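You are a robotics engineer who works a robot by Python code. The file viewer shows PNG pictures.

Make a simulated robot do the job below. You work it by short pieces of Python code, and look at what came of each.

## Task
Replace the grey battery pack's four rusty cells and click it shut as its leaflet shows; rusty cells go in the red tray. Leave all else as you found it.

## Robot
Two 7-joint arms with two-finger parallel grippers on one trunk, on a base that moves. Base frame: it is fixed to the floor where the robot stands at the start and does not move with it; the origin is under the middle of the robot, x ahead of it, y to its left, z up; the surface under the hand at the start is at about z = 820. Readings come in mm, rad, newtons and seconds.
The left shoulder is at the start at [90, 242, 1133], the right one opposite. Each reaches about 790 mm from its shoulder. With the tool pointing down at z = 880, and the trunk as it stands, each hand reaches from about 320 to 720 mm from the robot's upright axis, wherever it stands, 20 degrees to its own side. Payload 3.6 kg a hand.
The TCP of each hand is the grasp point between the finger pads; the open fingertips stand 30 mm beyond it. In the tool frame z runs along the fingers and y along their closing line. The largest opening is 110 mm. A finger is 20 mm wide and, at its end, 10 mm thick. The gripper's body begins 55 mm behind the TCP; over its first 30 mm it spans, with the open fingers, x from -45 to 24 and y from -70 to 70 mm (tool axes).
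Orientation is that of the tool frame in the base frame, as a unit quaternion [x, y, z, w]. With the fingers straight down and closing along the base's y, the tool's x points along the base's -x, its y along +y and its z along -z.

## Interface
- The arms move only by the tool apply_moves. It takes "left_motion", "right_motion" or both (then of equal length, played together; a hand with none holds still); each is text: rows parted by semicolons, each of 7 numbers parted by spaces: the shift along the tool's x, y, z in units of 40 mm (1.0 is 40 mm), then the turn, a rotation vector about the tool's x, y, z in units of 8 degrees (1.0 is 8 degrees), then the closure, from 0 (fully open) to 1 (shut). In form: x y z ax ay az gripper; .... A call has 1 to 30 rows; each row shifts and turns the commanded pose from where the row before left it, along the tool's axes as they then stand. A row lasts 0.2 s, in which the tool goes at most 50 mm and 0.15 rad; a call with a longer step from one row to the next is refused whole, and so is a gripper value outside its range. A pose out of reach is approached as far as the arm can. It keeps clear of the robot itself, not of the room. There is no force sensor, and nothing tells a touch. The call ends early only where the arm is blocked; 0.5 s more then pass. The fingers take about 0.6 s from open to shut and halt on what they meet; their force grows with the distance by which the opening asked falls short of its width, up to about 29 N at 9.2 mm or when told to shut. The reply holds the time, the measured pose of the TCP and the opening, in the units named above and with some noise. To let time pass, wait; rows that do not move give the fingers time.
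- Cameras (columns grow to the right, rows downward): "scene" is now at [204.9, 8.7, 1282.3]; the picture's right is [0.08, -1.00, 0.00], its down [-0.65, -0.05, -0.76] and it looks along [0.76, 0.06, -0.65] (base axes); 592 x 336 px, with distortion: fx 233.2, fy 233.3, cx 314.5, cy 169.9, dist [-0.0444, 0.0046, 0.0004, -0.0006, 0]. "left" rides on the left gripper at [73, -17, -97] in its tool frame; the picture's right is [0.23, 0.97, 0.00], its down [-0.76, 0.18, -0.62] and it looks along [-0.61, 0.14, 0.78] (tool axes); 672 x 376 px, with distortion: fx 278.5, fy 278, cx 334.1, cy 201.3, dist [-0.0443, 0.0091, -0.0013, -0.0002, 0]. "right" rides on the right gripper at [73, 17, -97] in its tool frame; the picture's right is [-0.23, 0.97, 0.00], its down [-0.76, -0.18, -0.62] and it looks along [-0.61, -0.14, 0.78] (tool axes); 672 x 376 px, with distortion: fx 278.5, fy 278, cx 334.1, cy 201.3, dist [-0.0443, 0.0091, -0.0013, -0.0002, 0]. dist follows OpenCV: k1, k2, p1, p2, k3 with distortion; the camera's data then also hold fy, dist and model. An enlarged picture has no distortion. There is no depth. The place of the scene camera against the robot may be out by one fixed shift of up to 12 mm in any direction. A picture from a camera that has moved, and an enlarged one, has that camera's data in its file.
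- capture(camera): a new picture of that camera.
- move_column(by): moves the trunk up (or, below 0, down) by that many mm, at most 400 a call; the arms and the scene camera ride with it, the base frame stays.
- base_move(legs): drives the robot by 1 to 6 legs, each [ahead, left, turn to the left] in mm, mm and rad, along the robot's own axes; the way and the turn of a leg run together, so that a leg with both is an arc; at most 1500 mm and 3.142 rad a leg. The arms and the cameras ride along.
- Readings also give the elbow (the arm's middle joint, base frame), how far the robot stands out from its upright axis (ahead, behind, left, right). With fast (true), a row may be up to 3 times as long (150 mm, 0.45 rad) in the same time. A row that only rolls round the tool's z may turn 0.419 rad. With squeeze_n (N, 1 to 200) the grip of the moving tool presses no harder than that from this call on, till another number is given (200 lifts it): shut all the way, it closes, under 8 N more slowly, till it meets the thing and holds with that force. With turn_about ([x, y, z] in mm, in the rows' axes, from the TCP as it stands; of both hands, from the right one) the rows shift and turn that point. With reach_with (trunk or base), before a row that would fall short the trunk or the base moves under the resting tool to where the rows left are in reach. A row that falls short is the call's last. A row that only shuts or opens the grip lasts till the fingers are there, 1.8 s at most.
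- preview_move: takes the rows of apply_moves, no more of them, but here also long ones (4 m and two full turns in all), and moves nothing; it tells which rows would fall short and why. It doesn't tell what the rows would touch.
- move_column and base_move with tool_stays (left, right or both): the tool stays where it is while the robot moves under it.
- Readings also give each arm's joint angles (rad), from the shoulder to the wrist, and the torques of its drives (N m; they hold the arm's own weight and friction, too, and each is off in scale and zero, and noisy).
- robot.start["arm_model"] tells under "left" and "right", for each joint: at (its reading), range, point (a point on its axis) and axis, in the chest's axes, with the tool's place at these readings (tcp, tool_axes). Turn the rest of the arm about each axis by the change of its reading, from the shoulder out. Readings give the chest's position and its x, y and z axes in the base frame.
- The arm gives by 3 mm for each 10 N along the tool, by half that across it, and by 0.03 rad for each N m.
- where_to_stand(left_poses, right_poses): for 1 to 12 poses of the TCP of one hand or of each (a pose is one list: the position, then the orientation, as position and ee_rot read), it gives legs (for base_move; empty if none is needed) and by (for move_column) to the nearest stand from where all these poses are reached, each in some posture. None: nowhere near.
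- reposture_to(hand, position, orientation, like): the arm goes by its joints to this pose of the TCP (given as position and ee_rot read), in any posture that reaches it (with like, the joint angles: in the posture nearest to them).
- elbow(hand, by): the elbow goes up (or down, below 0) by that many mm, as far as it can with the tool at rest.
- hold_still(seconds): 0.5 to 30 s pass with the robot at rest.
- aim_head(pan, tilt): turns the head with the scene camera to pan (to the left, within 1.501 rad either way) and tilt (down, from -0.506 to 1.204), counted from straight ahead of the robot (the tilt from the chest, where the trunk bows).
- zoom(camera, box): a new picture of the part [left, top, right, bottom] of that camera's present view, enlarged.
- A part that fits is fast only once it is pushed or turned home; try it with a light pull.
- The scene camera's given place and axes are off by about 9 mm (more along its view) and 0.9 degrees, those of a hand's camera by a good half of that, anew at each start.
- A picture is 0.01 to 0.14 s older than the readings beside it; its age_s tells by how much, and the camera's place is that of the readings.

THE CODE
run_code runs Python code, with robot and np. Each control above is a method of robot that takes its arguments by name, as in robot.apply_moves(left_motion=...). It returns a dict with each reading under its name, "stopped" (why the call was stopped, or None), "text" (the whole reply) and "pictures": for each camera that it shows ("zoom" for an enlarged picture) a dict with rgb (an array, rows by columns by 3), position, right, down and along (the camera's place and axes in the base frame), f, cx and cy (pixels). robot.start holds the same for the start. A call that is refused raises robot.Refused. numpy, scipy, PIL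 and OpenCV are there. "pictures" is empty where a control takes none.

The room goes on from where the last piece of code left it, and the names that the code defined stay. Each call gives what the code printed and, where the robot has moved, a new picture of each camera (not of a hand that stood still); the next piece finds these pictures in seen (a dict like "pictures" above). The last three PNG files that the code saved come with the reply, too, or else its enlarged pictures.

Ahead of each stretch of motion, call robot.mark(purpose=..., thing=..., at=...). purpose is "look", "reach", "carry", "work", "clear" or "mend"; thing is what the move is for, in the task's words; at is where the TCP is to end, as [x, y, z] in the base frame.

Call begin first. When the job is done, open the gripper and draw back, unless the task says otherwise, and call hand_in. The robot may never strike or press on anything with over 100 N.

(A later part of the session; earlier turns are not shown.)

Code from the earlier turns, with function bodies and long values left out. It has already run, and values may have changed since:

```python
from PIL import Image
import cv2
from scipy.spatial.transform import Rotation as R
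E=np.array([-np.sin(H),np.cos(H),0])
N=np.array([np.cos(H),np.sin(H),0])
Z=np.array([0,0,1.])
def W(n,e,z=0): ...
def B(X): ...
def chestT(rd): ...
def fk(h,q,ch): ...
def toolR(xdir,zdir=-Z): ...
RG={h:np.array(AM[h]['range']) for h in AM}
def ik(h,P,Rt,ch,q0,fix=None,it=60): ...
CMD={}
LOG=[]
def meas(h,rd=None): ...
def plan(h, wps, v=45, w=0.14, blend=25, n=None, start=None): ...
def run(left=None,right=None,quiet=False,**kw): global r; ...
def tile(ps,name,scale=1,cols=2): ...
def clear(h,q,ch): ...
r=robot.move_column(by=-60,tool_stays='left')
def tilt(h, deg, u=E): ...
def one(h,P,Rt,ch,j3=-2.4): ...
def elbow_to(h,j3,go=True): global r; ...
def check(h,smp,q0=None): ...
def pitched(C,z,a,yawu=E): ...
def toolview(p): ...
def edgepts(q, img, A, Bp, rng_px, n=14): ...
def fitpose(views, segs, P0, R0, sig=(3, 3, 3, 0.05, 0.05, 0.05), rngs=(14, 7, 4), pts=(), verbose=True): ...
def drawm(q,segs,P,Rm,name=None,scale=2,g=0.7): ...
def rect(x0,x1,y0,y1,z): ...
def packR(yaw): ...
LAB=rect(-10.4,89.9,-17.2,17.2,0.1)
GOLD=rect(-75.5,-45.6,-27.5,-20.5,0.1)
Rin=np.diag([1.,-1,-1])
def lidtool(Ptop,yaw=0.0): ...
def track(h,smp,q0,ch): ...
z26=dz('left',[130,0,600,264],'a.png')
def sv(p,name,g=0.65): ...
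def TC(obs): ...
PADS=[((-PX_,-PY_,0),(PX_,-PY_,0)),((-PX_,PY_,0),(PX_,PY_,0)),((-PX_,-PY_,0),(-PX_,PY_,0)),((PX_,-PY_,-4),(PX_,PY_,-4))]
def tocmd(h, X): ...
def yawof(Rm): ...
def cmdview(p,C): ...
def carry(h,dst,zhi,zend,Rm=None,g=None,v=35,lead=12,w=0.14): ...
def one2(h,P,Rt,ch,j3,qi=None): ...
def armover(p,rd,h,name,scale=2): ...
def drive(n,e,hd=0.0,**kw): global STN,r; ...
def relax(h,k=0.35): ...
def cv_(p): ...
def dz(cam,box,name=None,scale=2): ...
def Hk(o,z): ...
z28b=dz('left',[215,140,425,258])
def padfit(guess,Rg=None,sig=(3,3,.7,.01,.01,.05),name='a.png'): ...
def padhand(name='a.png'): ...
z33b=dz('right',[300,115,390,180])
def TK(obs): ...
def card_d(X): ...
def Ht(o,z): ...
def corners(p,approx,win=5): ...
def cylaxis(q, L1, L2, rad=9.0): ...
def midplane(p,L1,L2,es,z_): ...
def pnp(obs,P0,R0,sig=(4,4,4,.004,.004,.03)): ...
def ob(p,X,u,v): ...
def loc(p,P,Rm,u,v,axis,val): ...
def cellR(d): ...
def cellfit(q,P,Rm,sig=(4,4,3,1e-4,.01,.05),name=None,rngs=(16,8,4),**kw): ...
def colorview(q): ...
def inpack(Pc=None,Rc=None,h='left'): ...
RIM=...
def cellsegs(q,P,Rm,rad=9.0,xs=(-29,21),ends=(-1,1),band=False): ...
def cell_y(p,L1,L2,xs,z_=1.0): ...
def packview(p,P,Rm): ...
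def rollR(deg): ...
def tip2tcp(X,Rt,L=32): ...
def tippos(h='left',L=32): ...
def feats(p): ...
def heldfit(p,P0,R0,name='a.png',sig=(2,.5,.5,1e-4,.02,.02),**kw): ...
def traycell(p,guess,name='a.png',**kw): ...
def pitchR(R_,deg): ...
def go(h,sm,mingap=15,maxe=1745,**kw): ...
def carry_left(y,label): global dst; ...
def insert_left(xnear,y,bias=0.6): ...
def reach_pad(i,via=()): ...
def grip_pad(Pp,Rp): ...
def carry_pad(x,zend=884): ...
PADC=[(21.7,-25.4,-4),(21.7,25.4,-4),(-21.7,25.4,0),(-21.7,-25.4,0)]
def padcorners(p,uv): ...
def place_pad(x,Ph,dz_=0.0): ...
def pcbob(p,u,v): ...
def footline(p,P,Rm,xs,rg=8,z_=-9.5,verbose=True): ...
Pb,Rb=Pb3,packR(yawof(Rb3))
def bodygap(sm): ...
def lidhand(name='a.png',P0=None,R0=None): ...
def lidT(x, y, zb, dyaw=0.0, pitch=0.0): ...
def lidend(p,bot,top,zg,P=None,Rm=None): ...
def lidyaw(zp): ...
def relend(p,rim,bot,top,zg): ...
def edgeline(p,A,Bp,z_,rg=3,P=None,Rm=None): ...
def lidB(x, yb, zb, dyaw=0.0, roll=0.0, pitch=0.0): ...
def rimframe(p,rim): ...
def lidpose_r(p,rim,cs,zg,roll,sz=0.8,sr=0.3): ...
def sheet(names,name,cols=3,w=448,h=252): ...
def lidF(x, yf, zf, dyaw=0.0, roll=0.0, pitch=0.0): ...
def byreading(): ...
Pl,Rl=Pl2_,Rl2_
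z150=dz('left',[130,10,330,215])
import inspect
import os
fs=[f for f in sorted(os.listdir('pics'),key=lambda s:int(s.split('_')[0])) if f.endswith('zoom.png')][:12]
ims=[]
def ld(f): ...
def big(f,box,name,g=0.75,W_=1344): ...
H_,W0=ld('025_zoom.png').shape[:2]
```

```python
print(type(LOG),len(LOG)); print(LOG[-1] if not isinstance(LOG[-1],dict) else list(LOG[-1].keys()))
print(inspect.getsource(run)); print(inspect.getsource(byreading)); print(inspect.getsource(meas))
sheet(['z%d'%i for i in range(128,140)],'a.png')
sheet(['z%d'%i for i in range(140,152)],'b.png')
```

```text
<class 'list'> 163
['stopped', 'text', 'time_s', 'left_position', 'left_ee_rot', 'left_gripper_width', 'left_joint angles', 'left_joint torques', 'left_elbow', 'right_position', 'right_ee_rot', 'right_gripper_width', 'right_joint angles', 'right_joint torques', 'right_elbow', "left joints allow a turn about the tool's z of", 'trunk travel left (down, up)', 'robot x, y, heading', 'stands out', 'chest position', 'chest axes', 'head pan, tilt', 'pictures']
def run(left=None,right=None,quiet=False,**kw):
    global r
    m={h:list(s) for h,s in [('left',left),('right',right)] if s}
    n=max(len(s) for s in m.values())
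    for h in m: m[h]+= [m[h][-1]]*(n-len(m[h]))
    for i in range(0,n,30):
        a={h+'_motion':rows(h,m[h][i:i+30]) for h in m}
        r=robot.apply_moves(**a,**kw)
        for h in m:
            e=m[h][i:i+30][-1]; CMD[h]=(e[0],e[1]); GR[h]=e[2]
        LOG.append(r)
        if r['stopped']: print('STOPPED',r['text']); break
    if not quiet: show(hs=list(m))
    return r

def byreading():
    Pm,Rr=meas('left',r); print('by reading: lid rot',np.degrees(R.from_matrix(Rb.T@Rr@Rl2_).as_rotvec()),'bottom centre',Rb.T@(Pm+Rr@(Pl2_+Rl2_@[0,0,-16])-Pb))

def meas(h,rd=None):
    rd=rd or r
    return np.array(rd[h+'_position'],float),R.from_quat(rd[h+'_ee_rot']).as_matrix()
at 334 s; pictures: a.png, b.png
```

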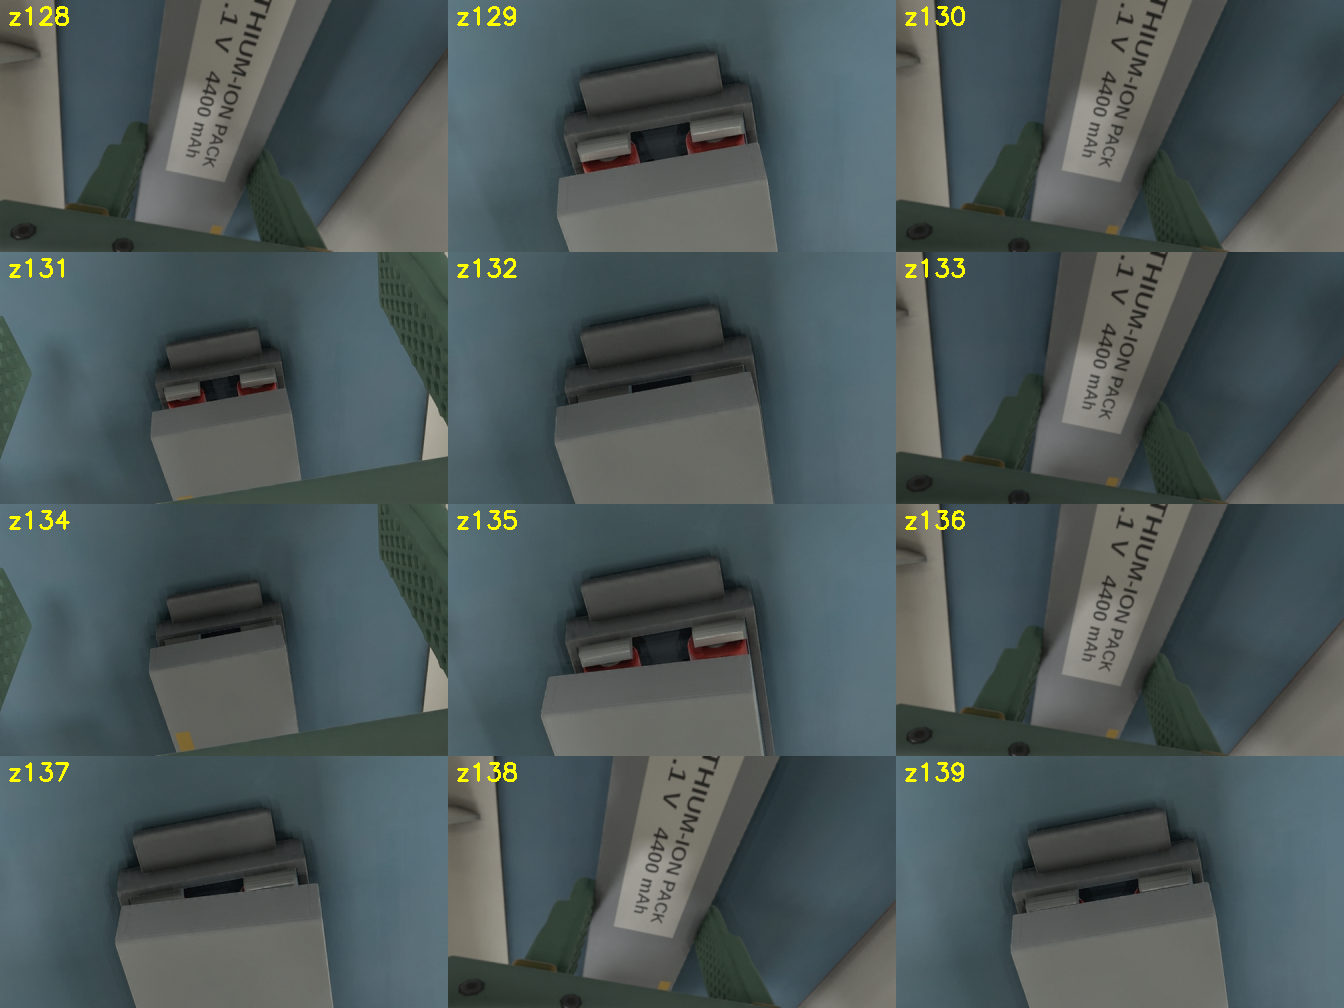

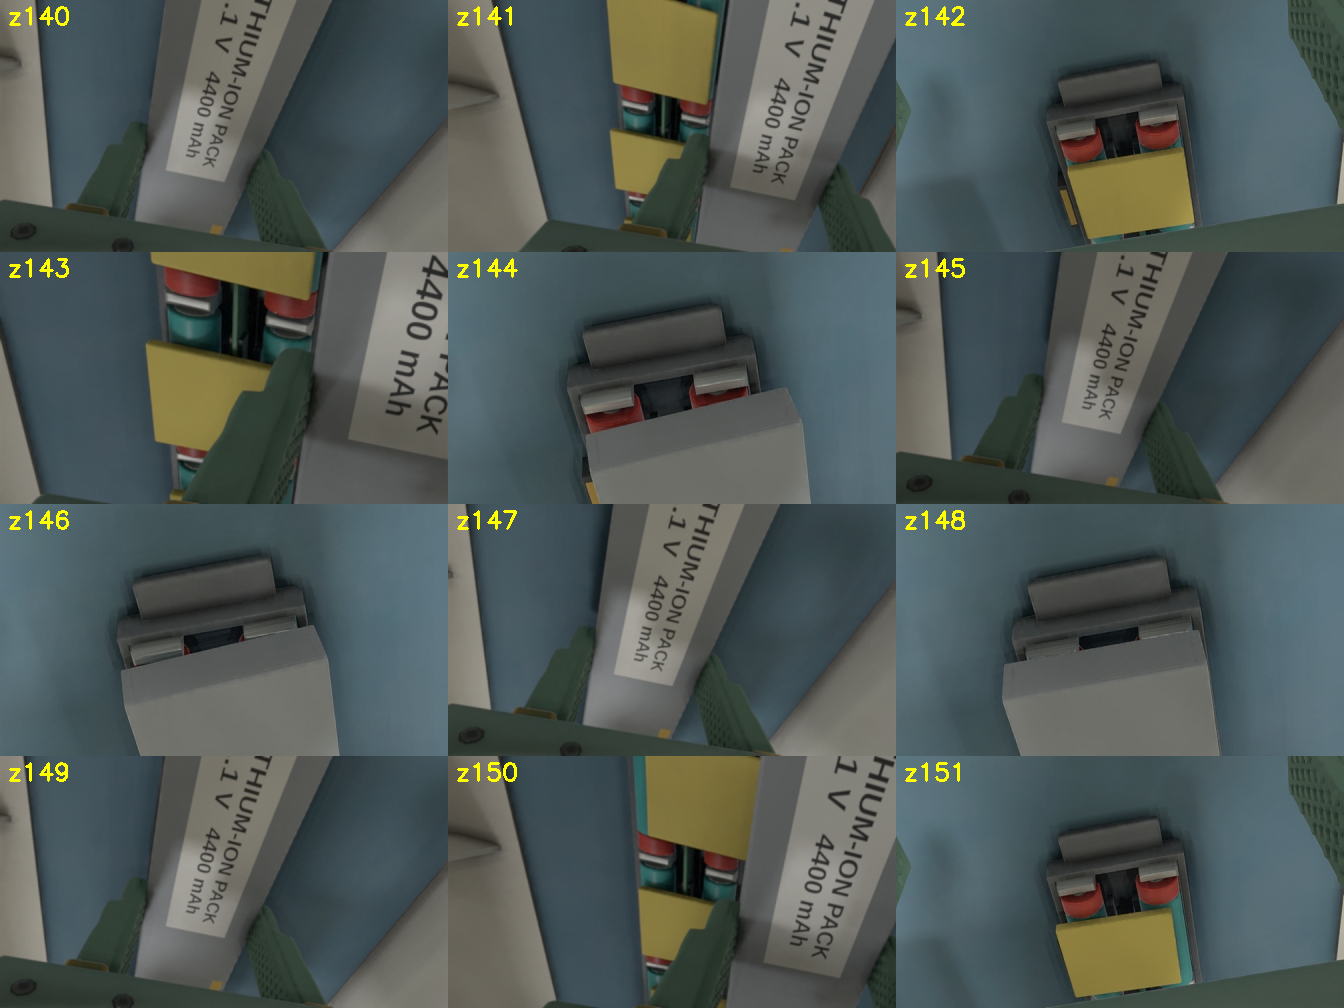

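```python
sheet(['z%d'%i for i in range(104,128)],'a.png',cols=4,w=336,h=189)
sheet(['z25a','z25b','z26','z26b','z26c','z27','z28a','z28b','z29','z30a','z30b','z31','z31r','z32','z33','z33b','z34','z35','z36','z37','z38','z39','z40','z41'],'b.png',cols=4,w=336,h=189)
```

```text
at 334 s; pictures: a.png, b.png
```

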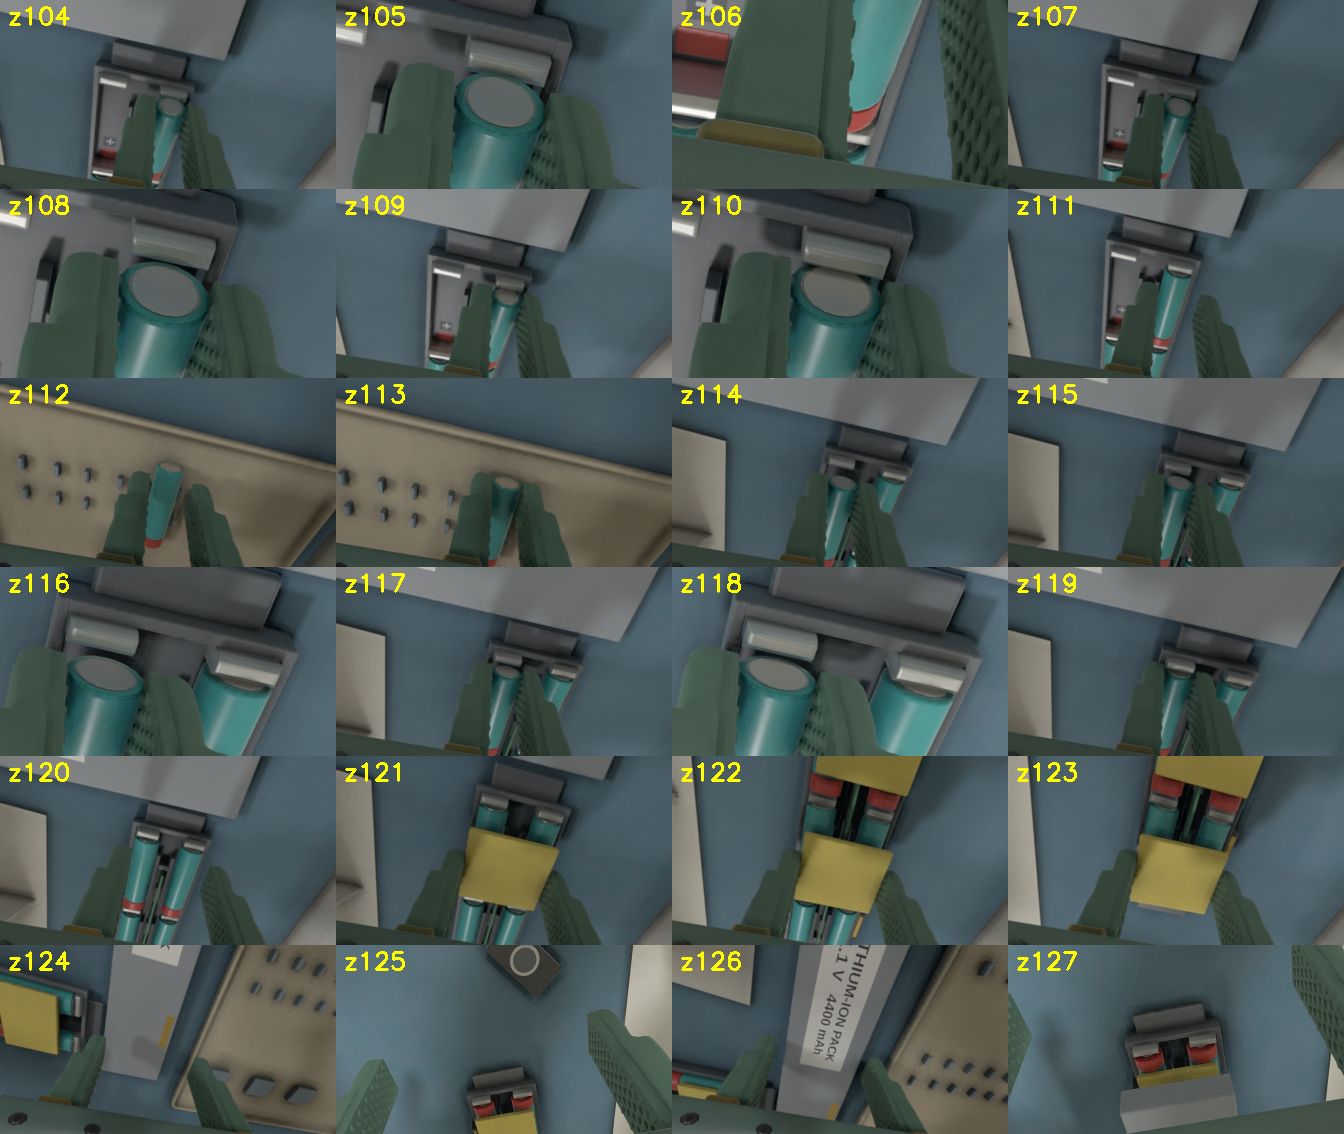

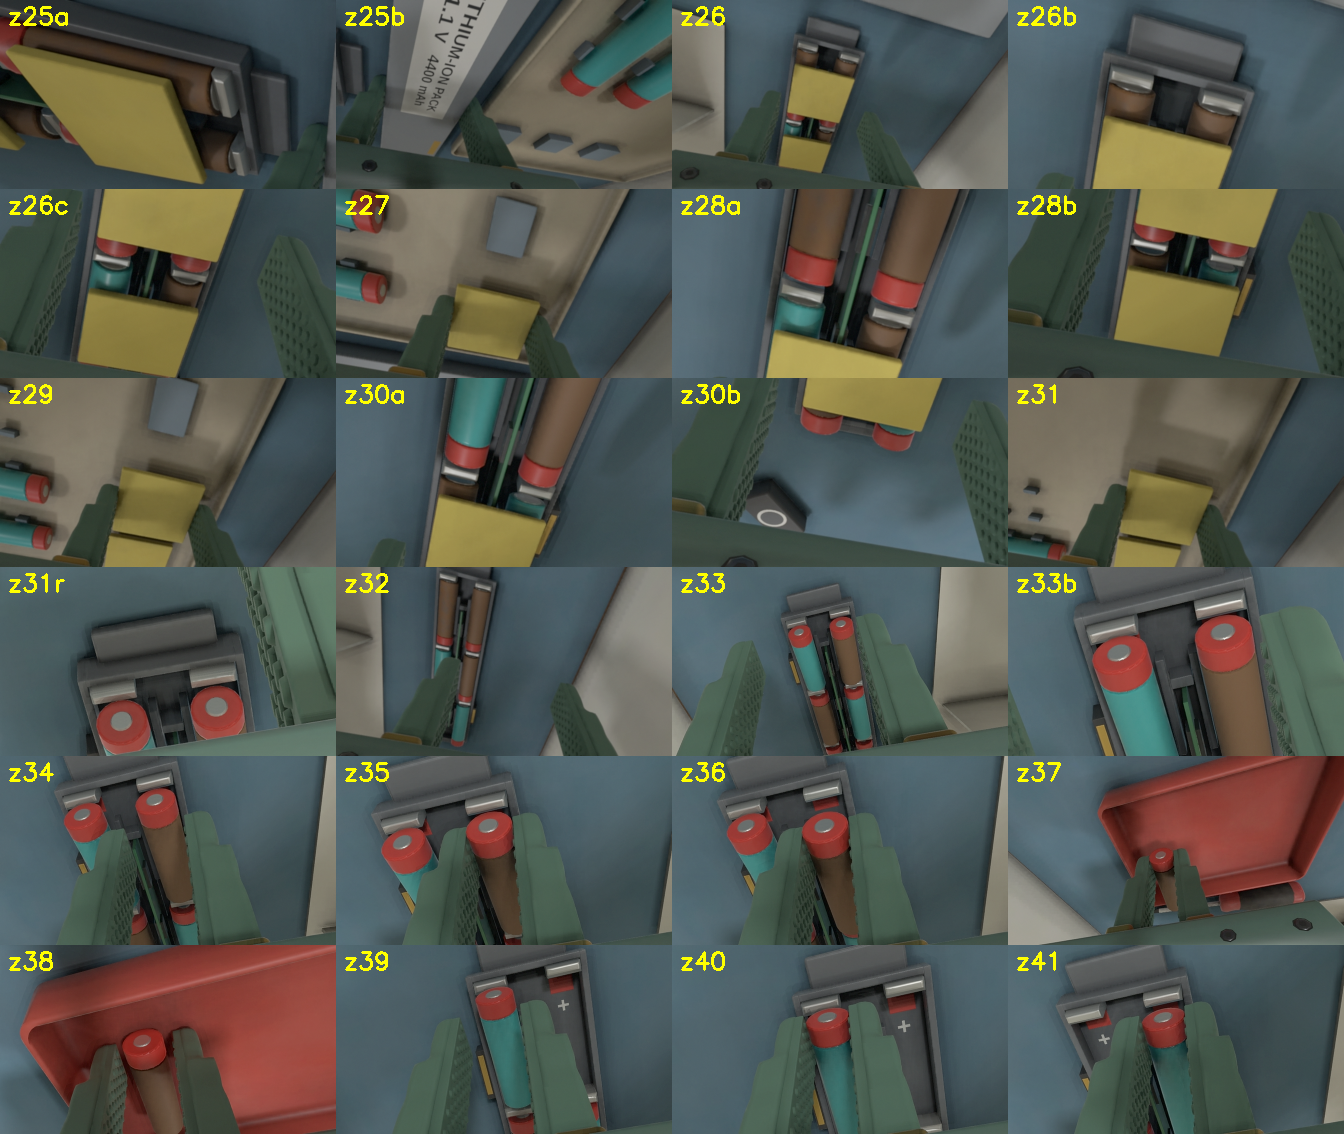

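```python
sv(z26,'a.png'); sv(z33b,'b.png'); sv(z28b,'c.png')
```

```text
at 334 s; pictures: a.png, b.png, c.png
```

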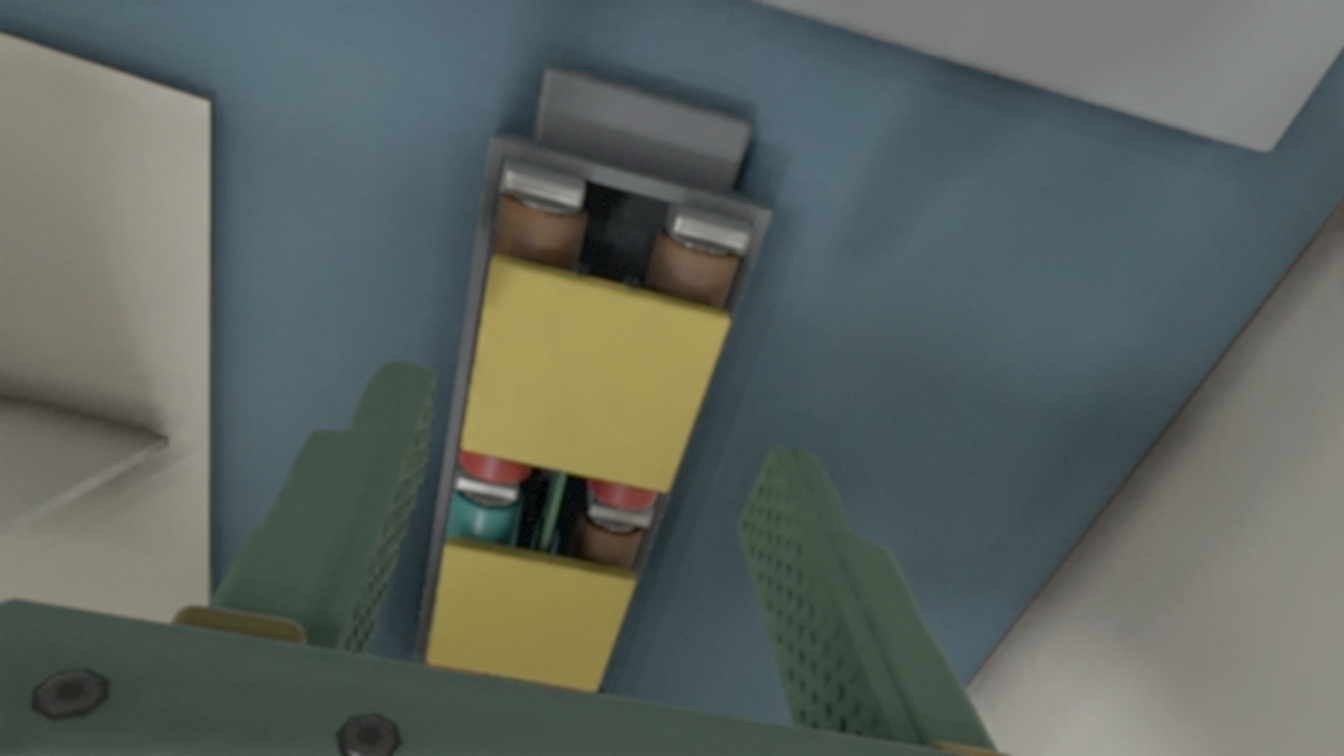

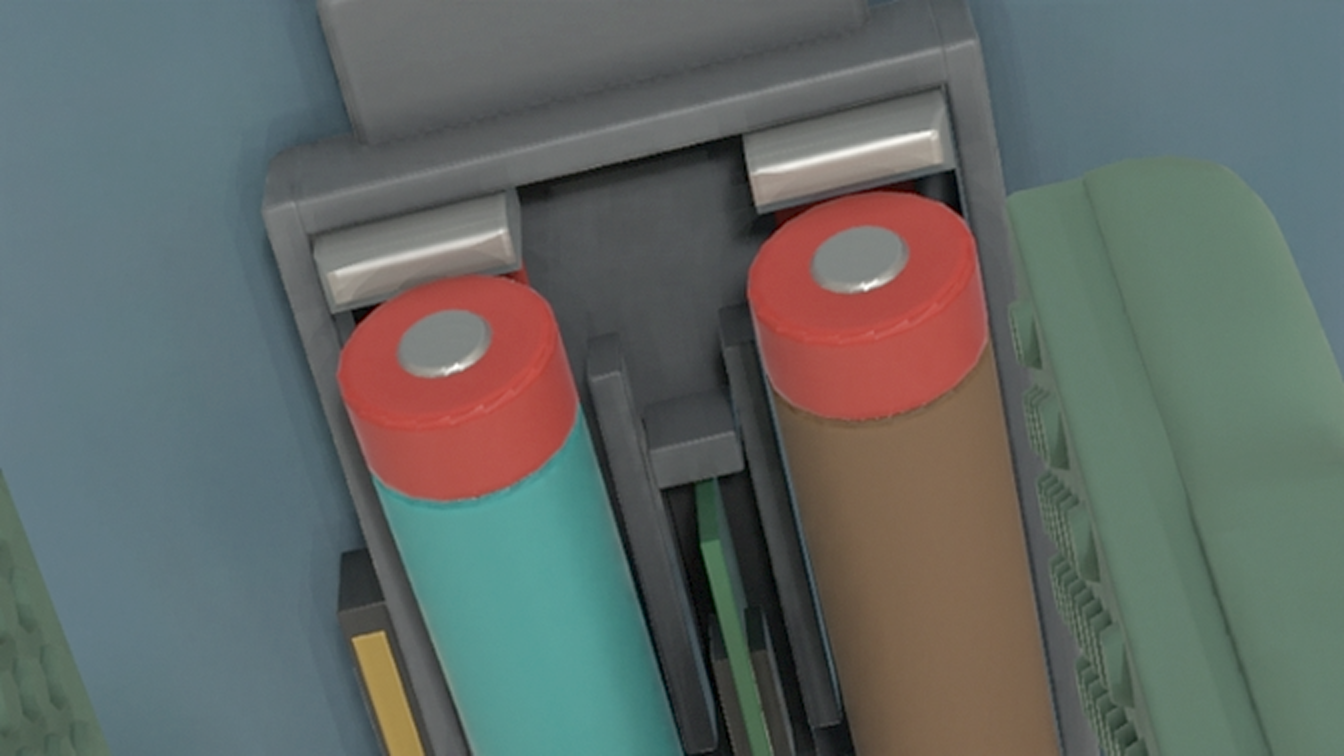

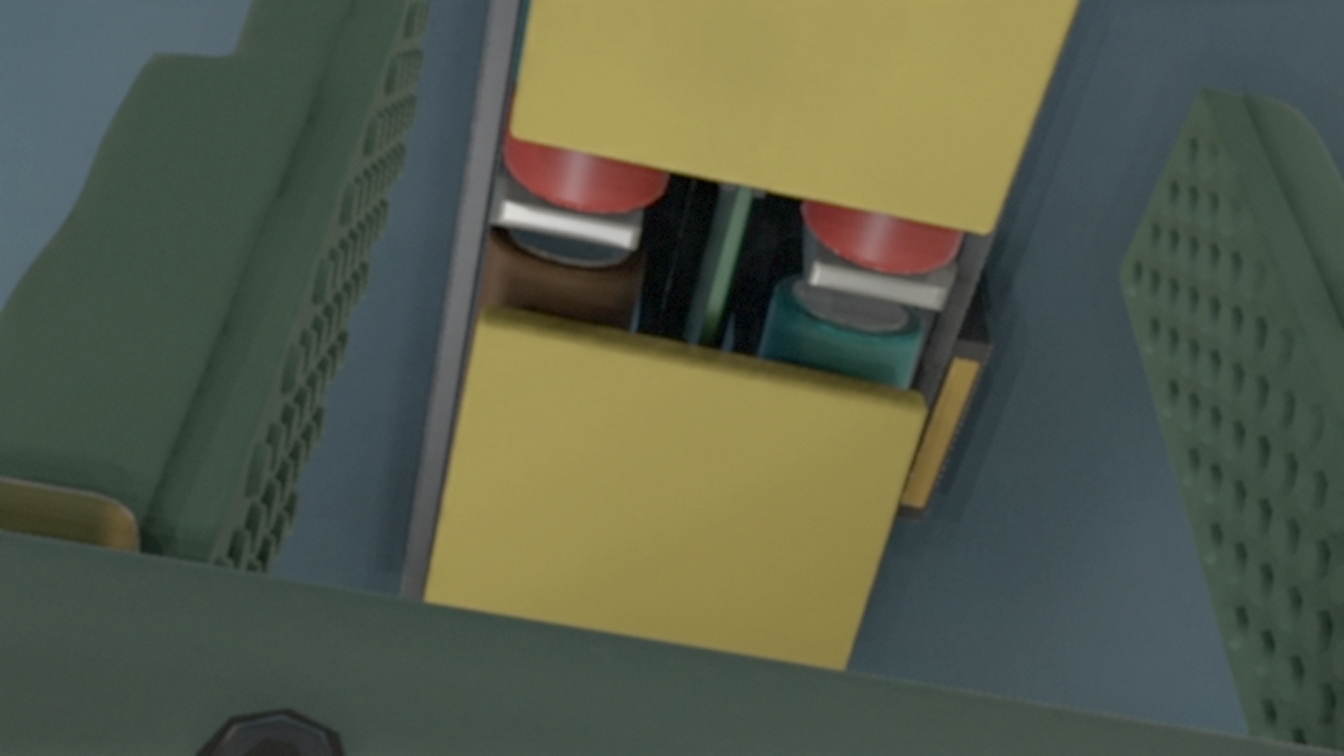

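```python
for rd in LOG[-16:]:
    Pm,Rr=meas('left',rd); Rw=Rb.T@Rr@Rl; c=Rb.T@(Pm+Rr@Pl-Pb)
    bk=c+Rw@[0,-27.4,-16]; fr=c+Rw@[0,27.4,-16]
    print(round(rd['time_s'],1),'rot',np.round(np.degrees(R.from_matrix(Rw).as_rotvec()),1),'back',np.round(bk,1),'front',np.round(fr,1),'w',round(rd['left_gripper_width'],1))
for k in range(127,152):
    p=globals()['z%d'%k]; print(k,[ (kk,round(p[kk],1)) for kk in p if kk in('t','time_s')],end='; ')
print(list(z150.keys()))
```

```text
307.8 rot [ 0.9 -0.7 92.1] back [193.6  45.1  26.6] front [138.8  43.1  26.6] w 59.3
311.4 rot [-0.5 -0.7  0.7] back [  1.5 -29.5  43.2] front [ 0.9 25.3 42.8] w 59.3
312.6 rot [-0.3 -0.7  0.2] back [  1.5 -29.1  43.1] front [ 1.4 25.7 42.7] w 59.3
313.9 rot [-0.4 -0.8  0.6] back [  1.7 -27.   19.7] front [ 1.1 27.8 19.3] w 59.3
315.2 rot [-0.8 -1.4  0.6] back [  0.7 -29.7  12.7] front [ 0.1 25.1 11.9] w 59.3
316.5 rot [ 4.8 -0.4  0.1] back [ -1.1 -31.9  19.9] front [-1.2 22.7 24.5] w 59.3
317.6 rot [ 4.9 -0.4 -0.1] back [  0.1 -32.4  18.8] front [ 0.1 22.2 23.4] w 59.3
319.4 rot [ 4.9 -0.4  0.1] back [ -1.1 -26.4  11.2] front [-1.2 28.2 15.8] w 59.3
320.7 rot [ 0.2 -0.6  0.4] back [  1.2 -26.5  11.2] front [ 0.8 28.3 11.4] w 59.3
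323.8 rot [-0.1 -0.7  0.4] back [ 39.8 -90.6  45. ] front [ 39.4 -35.8  44.9] w 59.3
325.3 rot [-5.9 -0.6  0.6] back [  1.6 -20.2  42.6] front [ 1.1 34.3 36.9] w 59.3
326.4 rot [-5.8 -0.6  0.5] back [  1.9 -20.5  42.2] front [ 1.4 34.  36.7] w 59.3
327.2 rot [-5.9 -0.6  0.6] back [  1.3 -20.6  26. ] front [ 0.7 33.9 20.3] w 59.3
329.2 rot [-6.2 -0.3  0.2] back [  2.6 -26.8  15.8] front [ 2.5 27.7  9.8] w 59.3
331.1 rot [-0.8 -0.4 -0. ] back [ -0.  -29.8  12.6] front [ 0.  25.  11.8] w 59.3
334.1 rot [ 0.1 -0.1  0.4] back [ 40.5 -93.2  54.1] front [ 40.1 -38.4  54.2] w 59.3
127 []; 128 []; 129 []; 130 []; 131 []; 132 []; 133 []; 134 []; 135 []; 136 []; 137 []; 138 []; 139 []; 140 []; 141 []; 142 []; 143 []; 144 []; 145 []; 146 []; 147 []; 148 []; 149 []; 150 []; 151 []; ['position', 'right', 'down', 'along', 'f', 'cx', 'cy', 'age_s', 'rgb', 'cam', 'tool', 'rd', 'st', 'w', 'cmd']
at 334 s; pictures: none, as the robot has not moved
```

```python
print(PADS); print(RIM); print(PADC)
sp=robot.capture(camera='scene')['pictures']['scene']; print('scene cam',B(np.array(sp['position'])), r['head pan, tilt'])
print(B(np.array(r['left_elbow'])),B(np.array(r['right_elbow'])),r['left_joint angles'],r['right_joint angles'])
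```

```text
[((-21.7, -25.4, 0), (21.7, -25.4, 0)), ((-21.7, 25.4, 0), (21.7, 25.4, 0)), ((-21.7, -25.4, 0), (-21.7, 25.4, 0)), ((21.7, -25.4, -4), (21.7, 25.4, -4))]
[((113.9, 29.7, 0), (113.9, -29.7, 0)), ((113.9, -29.7, 0), (-113.9, -29.7, 0)), ((-113.9, -29.7, 0), (-113.9, 29.7, 0)), ((-113.9, 29.7, 0), (113.9, 29.7, 0))]
[(21.7, -25.4, -4), (21.7, 25.4, -4), (-21.7, 25.4, 0), (-21.7, -25.4, 0)]
scene cam [ 270.6  1185.43 1290.3 ] [0.0, 0.351]
[ 427.95 1532.77 1165.2 ] [ 442.83  890.31 1139.1 ] [2.068, 0.419, -2.049, 1.19, 2.428, -1.585, -0.45] [1.93, 0.258, -1.653, 1.41, -2.037, 1.874, 2.117]
at 334 s; pictures: none, as the robot has not moved
```

```python
ch=chestT(r); cam=np.array(sp['position'])
def tilted(R0,p,a):
    z=-np.sin(np.radians(a))*np.sin(np.radians(p))*N-np.cos(np.radians(a))*np.sin(np.radians(p))*E-np.cos(np.radians(p))*Z
    ax=np.cross(R0[:,2],z); an=np.arccos(R0[:,2]@z); return R.from_rotvec(ax/np.linalg.norm(ax)*an).as_matrix()@R0
P0,R0=CMD['left']; out=[]
for n_ in (560,600,630):
  for e_ in (1400,1460,1520):
    for z_ in (1060,1120,1180):
      for p_ in (60,75):
        for a_ in (5,20):
            Rt=tilted(R0,p_,a_); P=W(n_,e_,z_); c=P+34*Rt[:,2]; d=cam-c; va=np.degrees(np.arcsin(d@Rt[:,2]/np.linalg.norm(d)))
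            if va<25: continue
            sm=plan('left',[(P,Rt)],v=45,w=.14); qs=track('left',sm,r['left_joint angles'],ch); q=qs[-1]
            pp,Rr,pts,_=fk('left',q,ch); cs=[clear('left',qq,ch) for qq in qs]
            lim=float(min(np.minimum(qq-RG['left'][:,0],RG['left'][:,1]-qq).min() for qq in qs))
            out.append((n_,e_,z_,p_,a_,round(va),round(np.linalg.norm(pp-P)),round(min(c_[0] for c_ in cs)),np.round(B(pts[5])),np.round(cs[-1][1]),round(lim,2)))
for o in out:
    if o[6]<3 and o[7]>20 and o[8][0]<690 and o[8][1]<1760: print(o)
print(RG['left'])
```

```text
(560, 1400, 1060, 75, 20, 29, 0, 68, array([ 623., 1572., 1109.]), array([ 351., 1653., 1047.]), -0.39)
(560, 1400, 1120, 75, 20, 34, 0, 69, array([ 623., 1572., 1169.]), array([ 361., 1647., 1069.]), -0.44)
(560, 1400, 1180, 60, 20, 28, 0, 72, array([ 616., 1555., 1275.]), array([ 369., 1636., 1146.]), -0.48)
(560, 1400, 1180, 75, 5, 28, 0, 71, array([ 576., 1583., 1229.]), array([ 333., 1674., 1098.]), -0.26)
(560, 1400, 1180, 75, 20, 40, 0, 70, array([ 623., 1572., 1229.]), array([ 374., 1635., 1092.]), -0.49)
(560, 1460, 1060, 75, 5, 26, 0, 70, array([ 576., 1643., 1109.]), array([ 295., 1698., 1066.]), -0.36)
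(560, 1460, 1060, 75, 20, 35, 0, 69, array([ 623., 1632., 1109.]), array([ 339., 1665., 1057.]), -0.56)
(560, 1460, 1120, 60, 20, 27, 0, 72, array([ 616., 1615., 1215.]), array([ 344., 1663., 1127.]), -0.54)
(560, 1460, 1120, 75, 5, 30, 0, 71, array([ 576., 1643., 1169.]), array([ 303., 1694., 1084.]), -0.39)
(560, 1460, 1120, 75, 20, 40, 0, 70, array([ 623., 1632., 1169.]), array([ 348., 1660., 1079.]), -0.63)
(560, 1460, 1180, 60, 5, 25, 0, 74, array([ 574., 1624., 1275.]), array([ 319., 1679., 1147.]), -0.36)
(560, 1460, 1180, 60, 20, 34, 0, 73, array([ 616., 1615., 1275.]), array([ 354., 1649., 1154.]), -0.67)
(560, 1460, 1180, 75, 5, 35, 0, 72, array([ 576., 1643., 1229.]), array([ 318., 1685., 1102.]), -0.41)
(560, 1460, 1180, 75, 20, 47, 0, 71, array([ 623., 1632., 1229.]), array([ 361., 1649., 1103.]), -0.69)
(560, 1520, 1060, 60, 20, 26, 0, 72, array([ 616., 1675., 1155.]), array([ 330., 1676., 1110.]), -0.61)
(560, 1520, 1060, 75, 5, 32, 0, 71, array([ 576., 1703., 1109.]), array([ 289., 1701., 1070.]), -0.5)
(560, 1520, 1060, 75, 20, 40, 0, 70, array([ 623., 1692., 1109.]), array([ 337., 1669., 1069.]), -0.81)
(560, 1520, 1120, 60, 20, 32, 0, 73, array([ 616., 1675., 1215.]), array([ 337., 1668., 1137.]), -0.76)
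(560, 1520, 1120, 75, 5, 36, 0, 72, array([ 576., 1703., 1169.]), array([ 297., 1698., 1088.]), -0.53)
(560, 1520, 1120, 75, 20, 46, 0, 71, array([ 623., 1692., 1169.]), array([ 344., 1665., 1094.]), -0.91)
(560, 1520, 1180, 60, 5, 30, 0, 75, array([ 574., 1684., 1275.]), array([ 312., 1684., 1150.]), -0.52)
(560, 1520, 1180, 60, 20, 38, 0, 75, array([ 616., 1675., 1275.]), array([ 346., 1652., 1172.]), -1.02)
(560, 1520, 1180, 75, 5, 41, 0, 73, array([ 576., 1703., 1229.]), array([ 312., 1689., 1108.]), -0.57)
(560, 1520, 1180, 75, 20, 52, 0, 73, array([ 623., 1692., 1229.]), array([ 354., 1654., 1125.]), -1.07)
(600, 1400, 1060, 75, 20, 29, 0, 68, array([ 663., 1572., 1109.]), array([ 384., 1615., 1041.]), -0.39)
(600, 1400, 1120, 75, 20, 33, 0, 69, array([ 663., 1572., 1169.]), array([ 393., 1609., 1067.]), -0.44)
(600, 1400, 1180, 60, 20, 28, 0, 72, array([ 656., 1555., 1275.]), array([ 399., 1597., 1147.]), -0.51)
(600, 1400, 1180, 75, 5, 26, 0, 71, array([ 616., 1583., 1229.]), array([ 366., 1643., 1093.]), -0.23)
(600, 1400, 1180, 75, 20, 39, 0, 70, array([ 663., 1572., 1229.]), array([ 405., 1594., 1097.]), -0.5)
(600, 1460, 1060, 75, 20, 35, 0, 69, array([ 663., 1632., 1109.]), array([ 378., 1625., 1053.]), -0.59)
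(600, 1460, 1120, 60, 20, 27, 0, 71, array([ 656., 1615., 1215.]), array([ 380., 1626., 1125.]), -0.59)
(600, 1460, 1120, 75, 5, 29, 0, 71, array([ 616., 1643., 1169.]), array([ 342., 1665., 1074.]), -0.34)
(600, 1460, 1120, 75, 20, 40, 0, 70, array([ 663., 1632., 1169.]), array([ 386., 1620., 1081.]), -0.67)
(600, 1460, 1180, 60, 20, 33, 0, 73, array([ 656., 1615., 1275.]), array([ 389., 1606., 1161.]), -0.8)
(600, 1460, 1180, 75, 5, 33, 0, 72, array([ 616., 1643., 1229.]), array([ 357., 1653., 1098.]), -0.36)
(600, 1460, 1180, 75, 20, 45, 0, 71, array([ 663., 1632., 1229.]), array([ 396., 1606., 1116.]), -0.8)
(600, 1520, 1060, 60, 20, 26, 0, 71, array([ 656., 1675., 1155.]), array([ 373., 1637., 1109.]), -0.72)
(600, 1520, 1060, 75, 5, 30, 0, 71, array([ 616., 1703., 1109.]), array([ 332., 1671., 1057.]), -0.46)
(600, 1520, 1060, 75, 20, 40, 0, 70, array([ 663., 1692., 1109.]), array([ 382., 1626., 1086.]), -1.1)
(600, 1520, 1120, 60, 20, 31, 0, 73, array([ 656., 1675., 1215.]), array([ 378., 1624., 1149.]), -1.01)
(600, 1520, 1120, 75, 5, 35, 0, 72, array([ 616., 1703., 1169.]), array([ 342., 1666., 1081.]), -0.49)
(600, 1520, 1120, 75, 20, 45, 0, 71, array([ 663., 1692., 1169.]), array([ 384., 1620., 1135.]), -1.49)
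(600, 1520, 1180, 60, 5, 29, 0, 75, array([ 614., 1684., 1275.]), array([ 353., 1650., 1152.]), -0.53)
(600, 1520, 1180, 75, 5, 39, 0, 73, array([ 616., 1703., 1229.]), array([ 356., 1653., 1108.]), -0.54)
(630, 1400, 1180, 60, 20, 27, 0, 71, array([ 686., 1555., 1275.]), array([ 420., 1554., 1158.]), -0.6)
(630, 1460, 1120, 60, 20, 27, 0, 71, array([ 686., 1615., 1215.]), array([ 409., 1584., 1136.]), -0.74)
(630, 1460, 1120, 75, 5, 28, 0, 70, array([ 646., 1643., 1169.]), array([ 372., 1636., 1072.]), -0.31)
(630, 1460, 1180, 75, 5, 31, 0, 72, array([ 646., 1643., 1229.]), array([ 385., 1622., 1102.]), -0.34)
(630, 1520, 1060, 60, 20, 26, 1, 71, array([ 685., 1674., 1155.]), array([ 414., 1572., 1139.]), -1.85)
(630, 1520, 1060, 75, 5, 30, 0, 70, array([ 646., 1703., 1109.]), array([ 368., 1638., 1057.]), -0.43)
(630, 1520, 1120, 75, 5, 33, 0, 72, array([ 646., 1703., 1169.]), array([ 377., 1631., 1086.]), -0.48)
(630, 1520, 1180, 60, 5, 28, 0, 75, array([ 644., 1684., 1275.]), array([ 387., 1609., 1163.]), -0.6)
(630, 1520, 1180, 75, 5, 37, 0, 73, array([ 646., 1703., 1229.]), array([ 390., 1614., 1124.]), -0.57)
[[-1.15  2.97]
 [-0.4   2.57]
 [-2.57  2.57]
 [ 0.03  2.51]
 [-2.86  2.86]
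 [-2.86  2.86]
 [-3.    3.  ]]
at 334 s; pictures: none, as the robot has not moved
```

```python
out=[]
for n_ in (520,560,600):
  for e_ in (1350,1420,1500,1580):
    for z_ in (1050,1120,1200,1260):
      for p_ in (35,45,55,65):
        for a_ in (-20,0,20,45,70):
            Rt=tilted(R0,p_,a_); P=W(n_,e_,z_); c=P+34*Rt[:,2]; d=cam-c; va=np.degrees(np.arcsin(d@Rt[:,2]/np.linalg.norm(d)))
            if va<18: continue
            wr=B(P-190*Rt[:,2])
            if wr[0]>690 or wr[1]>1750: continue
            q=np.array(r['left_joint angles'])
            for s_ in np.linspace(.2,1,5):
                q,ok=ik('left',P0+s_*(P-P0),tilted(R0,p_*s_,a_),ch,q)
            best=None
            for j3 in np.linspace(q[2],-0.9,8):
                q[2]=j3; q,ok=ik('left',P,Rt,ch,q,fix=2)
                lim=float(np.minimum(q-RG['left'][:,0],RG['left'][:,1]-q).min()); c_=clear('left',q,ch)
                if ok and lim>0.05 and c_[0]>20: best=(round(lim,2),round(c_[0]),np.round(c_[1]),np.round(q,2)); break
            if best: out.append((round(va),n_,e_,z_,p_,a_,*best))
for o in sorted(out,key=lambda o:-o[0])[:30]: print(o)
```

```text
at 334 s; pictures: none, as the robot has not moved
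```

```python
PR0,RR0=CMD['right']; print(B(PR0),[np.round(B(RR0[:,k]),2) for k in range(3)])
for p_ in (20,30,40):
    for (n_,e_,z_) in [(640,1480,1000),(640,1520,1000),(600,1500,1000),(660,1450,980),(640,1450,1040)]:
        sm=plan('left',[(W(n_,e_,z_),tilted(R0,p_,0))]); print(p_,n_,e_,z_,end=' '); check('left',sm)
for p_ in (30,45,60):
    for (n_,e_,z_) in [(600,1230,980),(600,1230,1020),(620,1260,1000)]:
        sm=plan('right',[(W(n_,e_,z_),tilted(RR0,p_,180))]); print(p_,n_,e_,z_,end=' '); check('right',sm)
```

```text
[ 590. 1140.  945.] [array([ 0., -1., -0.]), array([-1.,  0.,  0.]), array([ 0.,  0., -1.])]
20 640 1480 1000 left rows 5 min card gap 73 at row 0 max elbow e 1635 end elbow [ 364.93 1634.74 1164.64] end q [ 2.12  0.82 -1.87  1.26  2.65 -1.74 -0.66] min lim 0.21
20 640 1520 1000 left rows 5 min card gap 75 at row 0 max elbow e 1644 end elbow [ 356.97 1644.28 1160.56] end q [ 2.12  0.86 -1.86  1.19  2.68 -1.81 -0.73] min lim 0.18
20 600 1500 1000 left rows 5 min card gap 74 at row 0 max elbow e 1667 end elbow [ 329.21 1667.1  1167.19] end q [ 2.2   0.96 -1.92  1.46  2.63 -1.71 -0.64] min lim 0.23
20 660 1450 980 left rows 3 min card gap 85 at row 0 max elbow e 1611 end elbow [ 386.72 1610.75 1157.38] end q [ 2.07  0.72 -1.87  1.18  2.63 -1.68 -0.69] min lim 0.23
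20 640 1450 1040 left rows 5 min card gap 74 at row 0 max elbow e 1620 end elbow [ 371.99 1619.7  1183.1 ] end q [ 2.18  0.75 -1.84  1.25  2.71 -1.81 -0.56] min lim 0.15
30 640 1480 1000 left rows 5 min card gap 74 at row 0 max elbow e 1646 end elbow [ 359.63 1645.54 1144.8 ] end q [ 2.03  0.87 -1.76  1.22  2.74 -1.73 -0.74] min lim 0.12
30 640 1520 1000 left rows 5 min card gap 76 at row 0 max elbow e 1652 end elbow [ 353.45 1652.18 1141.84] end q [ 2.03  0.9  -1.75  1.13  2.78 -1.82 -0.8 ] min lim 0.08
30 600 1500 1000 left rows 5 min card gap 75 at row 0 max elbow e 1677 end elbow [ 322.59 1676.82 1147.81] end q [ 2.1   1.01 -1.82  1.42  2.73 -1.69 -0.73] min lim 0.13
30 660 1450 980 left rows 5 min card gap 71 at row 0 max elbow e 1623 end elbow [ 381.28 1623.36 1135.13] end q [ 1.97  0.77 -1.73  1.15  2.7  -1.67 -0.76] min lim 0.16
30 640 1450 1040 left rows 5 min card gap 75 at row 0 max elbow e 1633 end elbow [ 366.87 1633.18 1162.9 ] end q [ 2.1   0.81 -1.74  1.23  2.77 -1.78 -0.63] min lim 0.09
40 640 1480 1000 left rows 6 min card gap 72 at row 0 max elbow e 1653 end elbow [ 355.7  1652.96 1122.32] end q [ 1.92  0.9  -1.62  1.18  2.83 -1.74 -0.8 ] min lim 0.03
40 640 1520 1000 left rows 6 min card gap 74 at row 0 max elbow e 1657 end elbow [ 351.69 1656.9  1120.54] end q [ 1.91  0.92 -1.61  1.07  2.88 -1.85 -0.84] min lim -0.02
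40 600 1500 1000 left rows 6 min card gap 73 at row 0 max elbow e 1684 end elbow [ 317.44 1683.68 1127.11] end q [ 1.98  1.05 -1.7   1.37  2.83 -1.69 -0.81] min lim 0.03
40 660 1450 980 left rows 6 min card gap 70 at row 0 max elbow e 1632 end elbow [ 376.85 1631.57 1111.8 ] end q [ 1.86  0.81 -1.6   1.11  2.78 -1.68 -0.82] min lim 0.08
40 640 1450 1040 left rows 6 min card gap 73 at row 0 max elbow e 1643 end elbow [ 362.73 1643.44 1139.52] end q [ 1.99  0.86 -1.61  1.2   2.84 -1.76 -0.69] min lim 0.02
30 600 1230 980 right rows 5 min card gap 56 at row 4 max elbow e 896 end elbow [ 447.58  895.86 1083.7 ] end q [ 1.73  0.24 -1.32  1.37 -1.91  1.57  2.21] min lim 0.64
30 600 1230 1020 right rows 5 min card gap 64 at row 4 max elbow e 900 end elbow [ 448.36  899.76 1107.81] end q [ 1.81  0.23 -1.3   1.34 -1.88  1.63  2.19] min lim 0.63
30 620 1260 1000 right rows 5 min card gap 37 at row 4 max elbow e 938 end elbow [ 451.54  937.52 1101.21] end q [ 1.79  0.11 -1.32  1.16 -1.9   1.6   2.13] min lim 0.51
45 600 1230 980 right rows 7 min card gap 55 at row 4 max elbow e 885 end elbow [ 436.45  868.17 1038.74] end q [ 1.57  0.33 -1.18  1.46 -1.83  1.38  2.2 ] min lim 0.68
45 600 1230 1020 right rows 7 min card gap 56 at row 4 max elbow e 886 end elbow [ 440.86  871.17 1061.63] end q [ 1.64  0.32 -1.16  1.44 -1.81  1.44  2.21] min lim 0.68
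45 620 1260 1000 right rows 7 min card gap 57 at row 6 max elbow e 906 end elbow [ 446.54  906.4  1056.47] end q [ 1.63  0.2  -1.18  1.28 -1.83  1.41  2.15] min lim 0.6
60 600 1230 980 right rows 9 min card gap 40 at row 4 max elbow e 884 end elbow [419.18 853.87 992.61] end q [ 1.39  0.37 -1.04  1.5  -1.71  1.21  2.12] min lim 0.69
60 600 1230 1020 right rows 9 min card gap 39 at row 4 max elbow e 884 end elbow [ 426.73  855.55 1013.6 ] end q [ 1.47  0.36 -1.02  1.51 -1.71  1.26  2.16] min lim 0.68
60 620 1260 1000 right rows 9 min card gap 59 at row 3 max elbow e 890 end elbow [ 433.86  889.76 1009.51] end q [ 1.46  0.25 -1.04  1.35 -1.72  1.24  2.09] min lim 0.65
at 334 s; pictures: none, as the robot has not moved
```

```python
RPR=toolR(-Rb[:,0])
for x in (-72.3,0,72.3):
    P=Pb+Rb@np.array([x,0,3+32]); q=np.array(r['right_joint angles'])
    for s_ in np.linspace(.2,1,5): q,ok=ik('right',PR0+s_*(P-PR0),RPR,ch,q)
    print(x,'free',np.round(q,2),ok,clear('right',q,ch))
    for j3 in (-1.6,-1.8,-2.0,-2.2,-2.4,-2.55):
        q[2]=j3; q,ok=ik('right',P,RPR,ch,q,fix=2); print('   ',j3,ok,np.round(q,2),clear('right',q,ch))
print(RG['right'])
```

```text
-72.3 free [ 1.76 -0.16 -1.68  0.94 -2.09  1.76  2.15] True (np.float64(-45.98557981177843), array([ 441.65, 1020.74, 1082.85]))
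    -1.6 True [ 1.72 -0.16 -1.6   0.94 -2.2   1.83  2.12] (np.float64(-41.09471609221618), array([ 441.08, 1020.03, 1072.03]))
    -1.8 True [ 1.82 -0.17 -1.8   0.94 -1.92  1.67  2.19] (np.float64(-34.6828742167837), array([ 441.38, 1023.31, 1098.3 ]))
    -2.0 True [ 1.93 -0.2  -2.    0.94 -1.64  1.53  2.21] (np.float64(-9.440637748006928), array([ 437.98, 1031.8 , 1123.42]))
    -2.2 True [ 2.02 -0.26 -2.2   0.94 -1.35  1.4   2.2 ] (np.float64(13.951779434672211), array([ 430.96, 1045.12, 1145.94]))
    -2.4 True [ 2.11 -0.33 -2.4   0.94 -1.06  1.29  2.15] (np.float64(34.513980312421694), array([ 420.62, 1062.65, 1164.36]))
    -2.55 True [ 2.16 -0.39 -2.55  0.94 -0.83  1.23  2.09] (np.float64(36.364700726665056), array([ 411.05, 1077.94, 1174.52]))
0 free [ 1.74 -0.58 -1.78  0.27 -1.97  1.77  1.89] False (np.float64(-40.61954233072401), array([ 383.38, 1137.84, 1076.55]))
    -1.6 False [ 1.71 -0.57 -1.6   0.27 -2.18  1.81  1.88] (np.float64(-39.242222905921075), array([ 383.7 , 1137.17, 1074.34]))
    -1.8 False [ 1.74 -0.58 -1.8   0.26 -1.94  1.77  1.89] (np.float64(-40.191267896298804), array([ 383.27, 1137.98, 1076.65]))
    -2.0 False [ 1.77 -0.59 -2.    0.26 -1.71  1.73  1.89] (np.float64(-39.27835276016093), array([ 382.18, 1139.53, 1078.28]))
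    -2.2 False [ 1.79 -0.61 -2.2   0.24 -1.48  1.7   1.89] (np.float64(-36.63104132993862), array([ 380.63, 1141.51, 1078.85]))
    -2.4 False [ 1.81 -0.63 -2.4   0.22 -1.26  1.68  1.87] (np.float64(-36.95099214619424), array([ 378.8 , 1143.65, 1078.01]))
    -2.55 False [ 1.81 -0.65 -2.55  0.2  -1.11  1.68  1.85] (np.float64(-35.728195319063495), array([ 377.14, 1145.39, 1075.73]))
72.3 free [ 1.69 -0.83 -2.97 -0.07 -0.76  1.81  1.87] False (np.float64(-31.047204164443126), array([ 341.3 , 1176.9 , 1046.78]))
    -1.6 False [ 1.7  -0.82 -1.6  -0.07 -2.17  1.78  1.79] (np.float64(-32.00119240879228), array([ 329.9 , 1190.95, 1078.25]))
    -1.8 False [ 1.69 -0.81 -1.8  -0.07 -1.96  1.83  1.78] (np.float64(-33.209371967354286), array([ 330.55, 1189.73, 1070.9 ]))
    -2.0 False [ 1.69 -0.81 -2.   -0.07 -1.75  1.86  1.79] (np.float64(-33.51831149313278), array([ 333.13, 1186.77, 1063.68]))
    -2.2 False [ 1.68 -0.79 -2.2  -0.07 -1.54  1.88  1.82] (np.float64(-33.515603592568795), array([ 337.25, 1182.3 , 1056.74]))
    -2.4 False [ 1.67 -0.78 -2.4  -0.07 -1.34  1.88  1.86] (np.float64(-33.461904894138705), array([ 342.48, 1176.6 , 1050.27]))
    -2.55 False [ 1.67 -0.77 -2.55 -0.07 -1.2   1.87  1.89] (np.float64(-34.91223917551132), array([ 346.85, 1171.74, 1045.91]))
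[[-1.15  2.97]
 [-0.4   2.57]
 [-2.57  2.57]
 [ 0.03  2.51]
 [-2.86  2.86]
 [-2.86  2.86]
 [-3.    3.  ]]
at 334 s; pictures: none, as the robot has not moved
```

```python
for k in [128,130,133,136,138,140,141,145,147,149,150]:
    p=globals()['z%d'%k]
    if p['cam']!='left': print(k,'not left'); continue
    Pc,Rc=p['cmd']; Pm,Rr=meas('left',p['rd']); 
    f=lambda P,Rm:(Rb.T@(P+Rm@(Pl+Rl@[0,-27.4,-16])-Pb),Rb.T@(P+Rm@(Pl+Rl@[0,27.4,-16])-Pb))
    bc,fc=f(Pc,Rc); bm,fm=f(Pm,Rr)
    print(k,round(p['rd']['time_s'],1),'cmd back',np.round(bc,1),'front',np.round(fc,1),'| tcp err',np.round(Rb.T@(Pm-Pc),1),'rot err',np.round(np.degrees(R.from_matrix(Rb.T@Rr@Rc.T@Rb).as_rotvec()),2),'tq',np.round(p['rd']['left_joint torques'],1))
def lidhand_p(zp,P0,R0):
    S=[((-40,-29.7,0),(-12,-29.7,0)),((14,-29.7,0),(62,-29.7,0)),((14,29.7,0),(62,29.7,0)),LAB[3],((-10.4,-17.2,.1),(62,-17.2,.1)),((-10.4,17.2,.1),(62,17.2,.1)),GOLD[1]]
    P,Rm=fitpose([toolview(zp)],S,P0,R0,sig=(3,1,2,.01,.05,.01),rngs=(12,6,3),verbose=False); return P,np.degrees(R.from_matrix(Rin.T@Rm).as_rotvec())
for k in [126,128,130,133,136,138,140,145,147,149]:
    print(k,*[np.round(v,2) for v in lidhand_p(globals()['z%d'%k],Pl,Rl)])
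```

```text
Traceback (most recent call last):
  File "code235", line 4, in <module>
    Pc,Rc=p['cmd']; Pm,Rr=meas('left',p['rd']);
                          ~~~~^^^^^^^^^^^^^^^^
  File "code19", line 6, in meas
    return np.array(rd[h+'_position'],float),R.from_quat(rd[h+'_ee_rot']).as_matrix()
                    ~~^^^^^^^^^^^^^^^
TypeError: 'float' object is not subscriptable
at 334 s; pictures: none, as the robot has not moved
```

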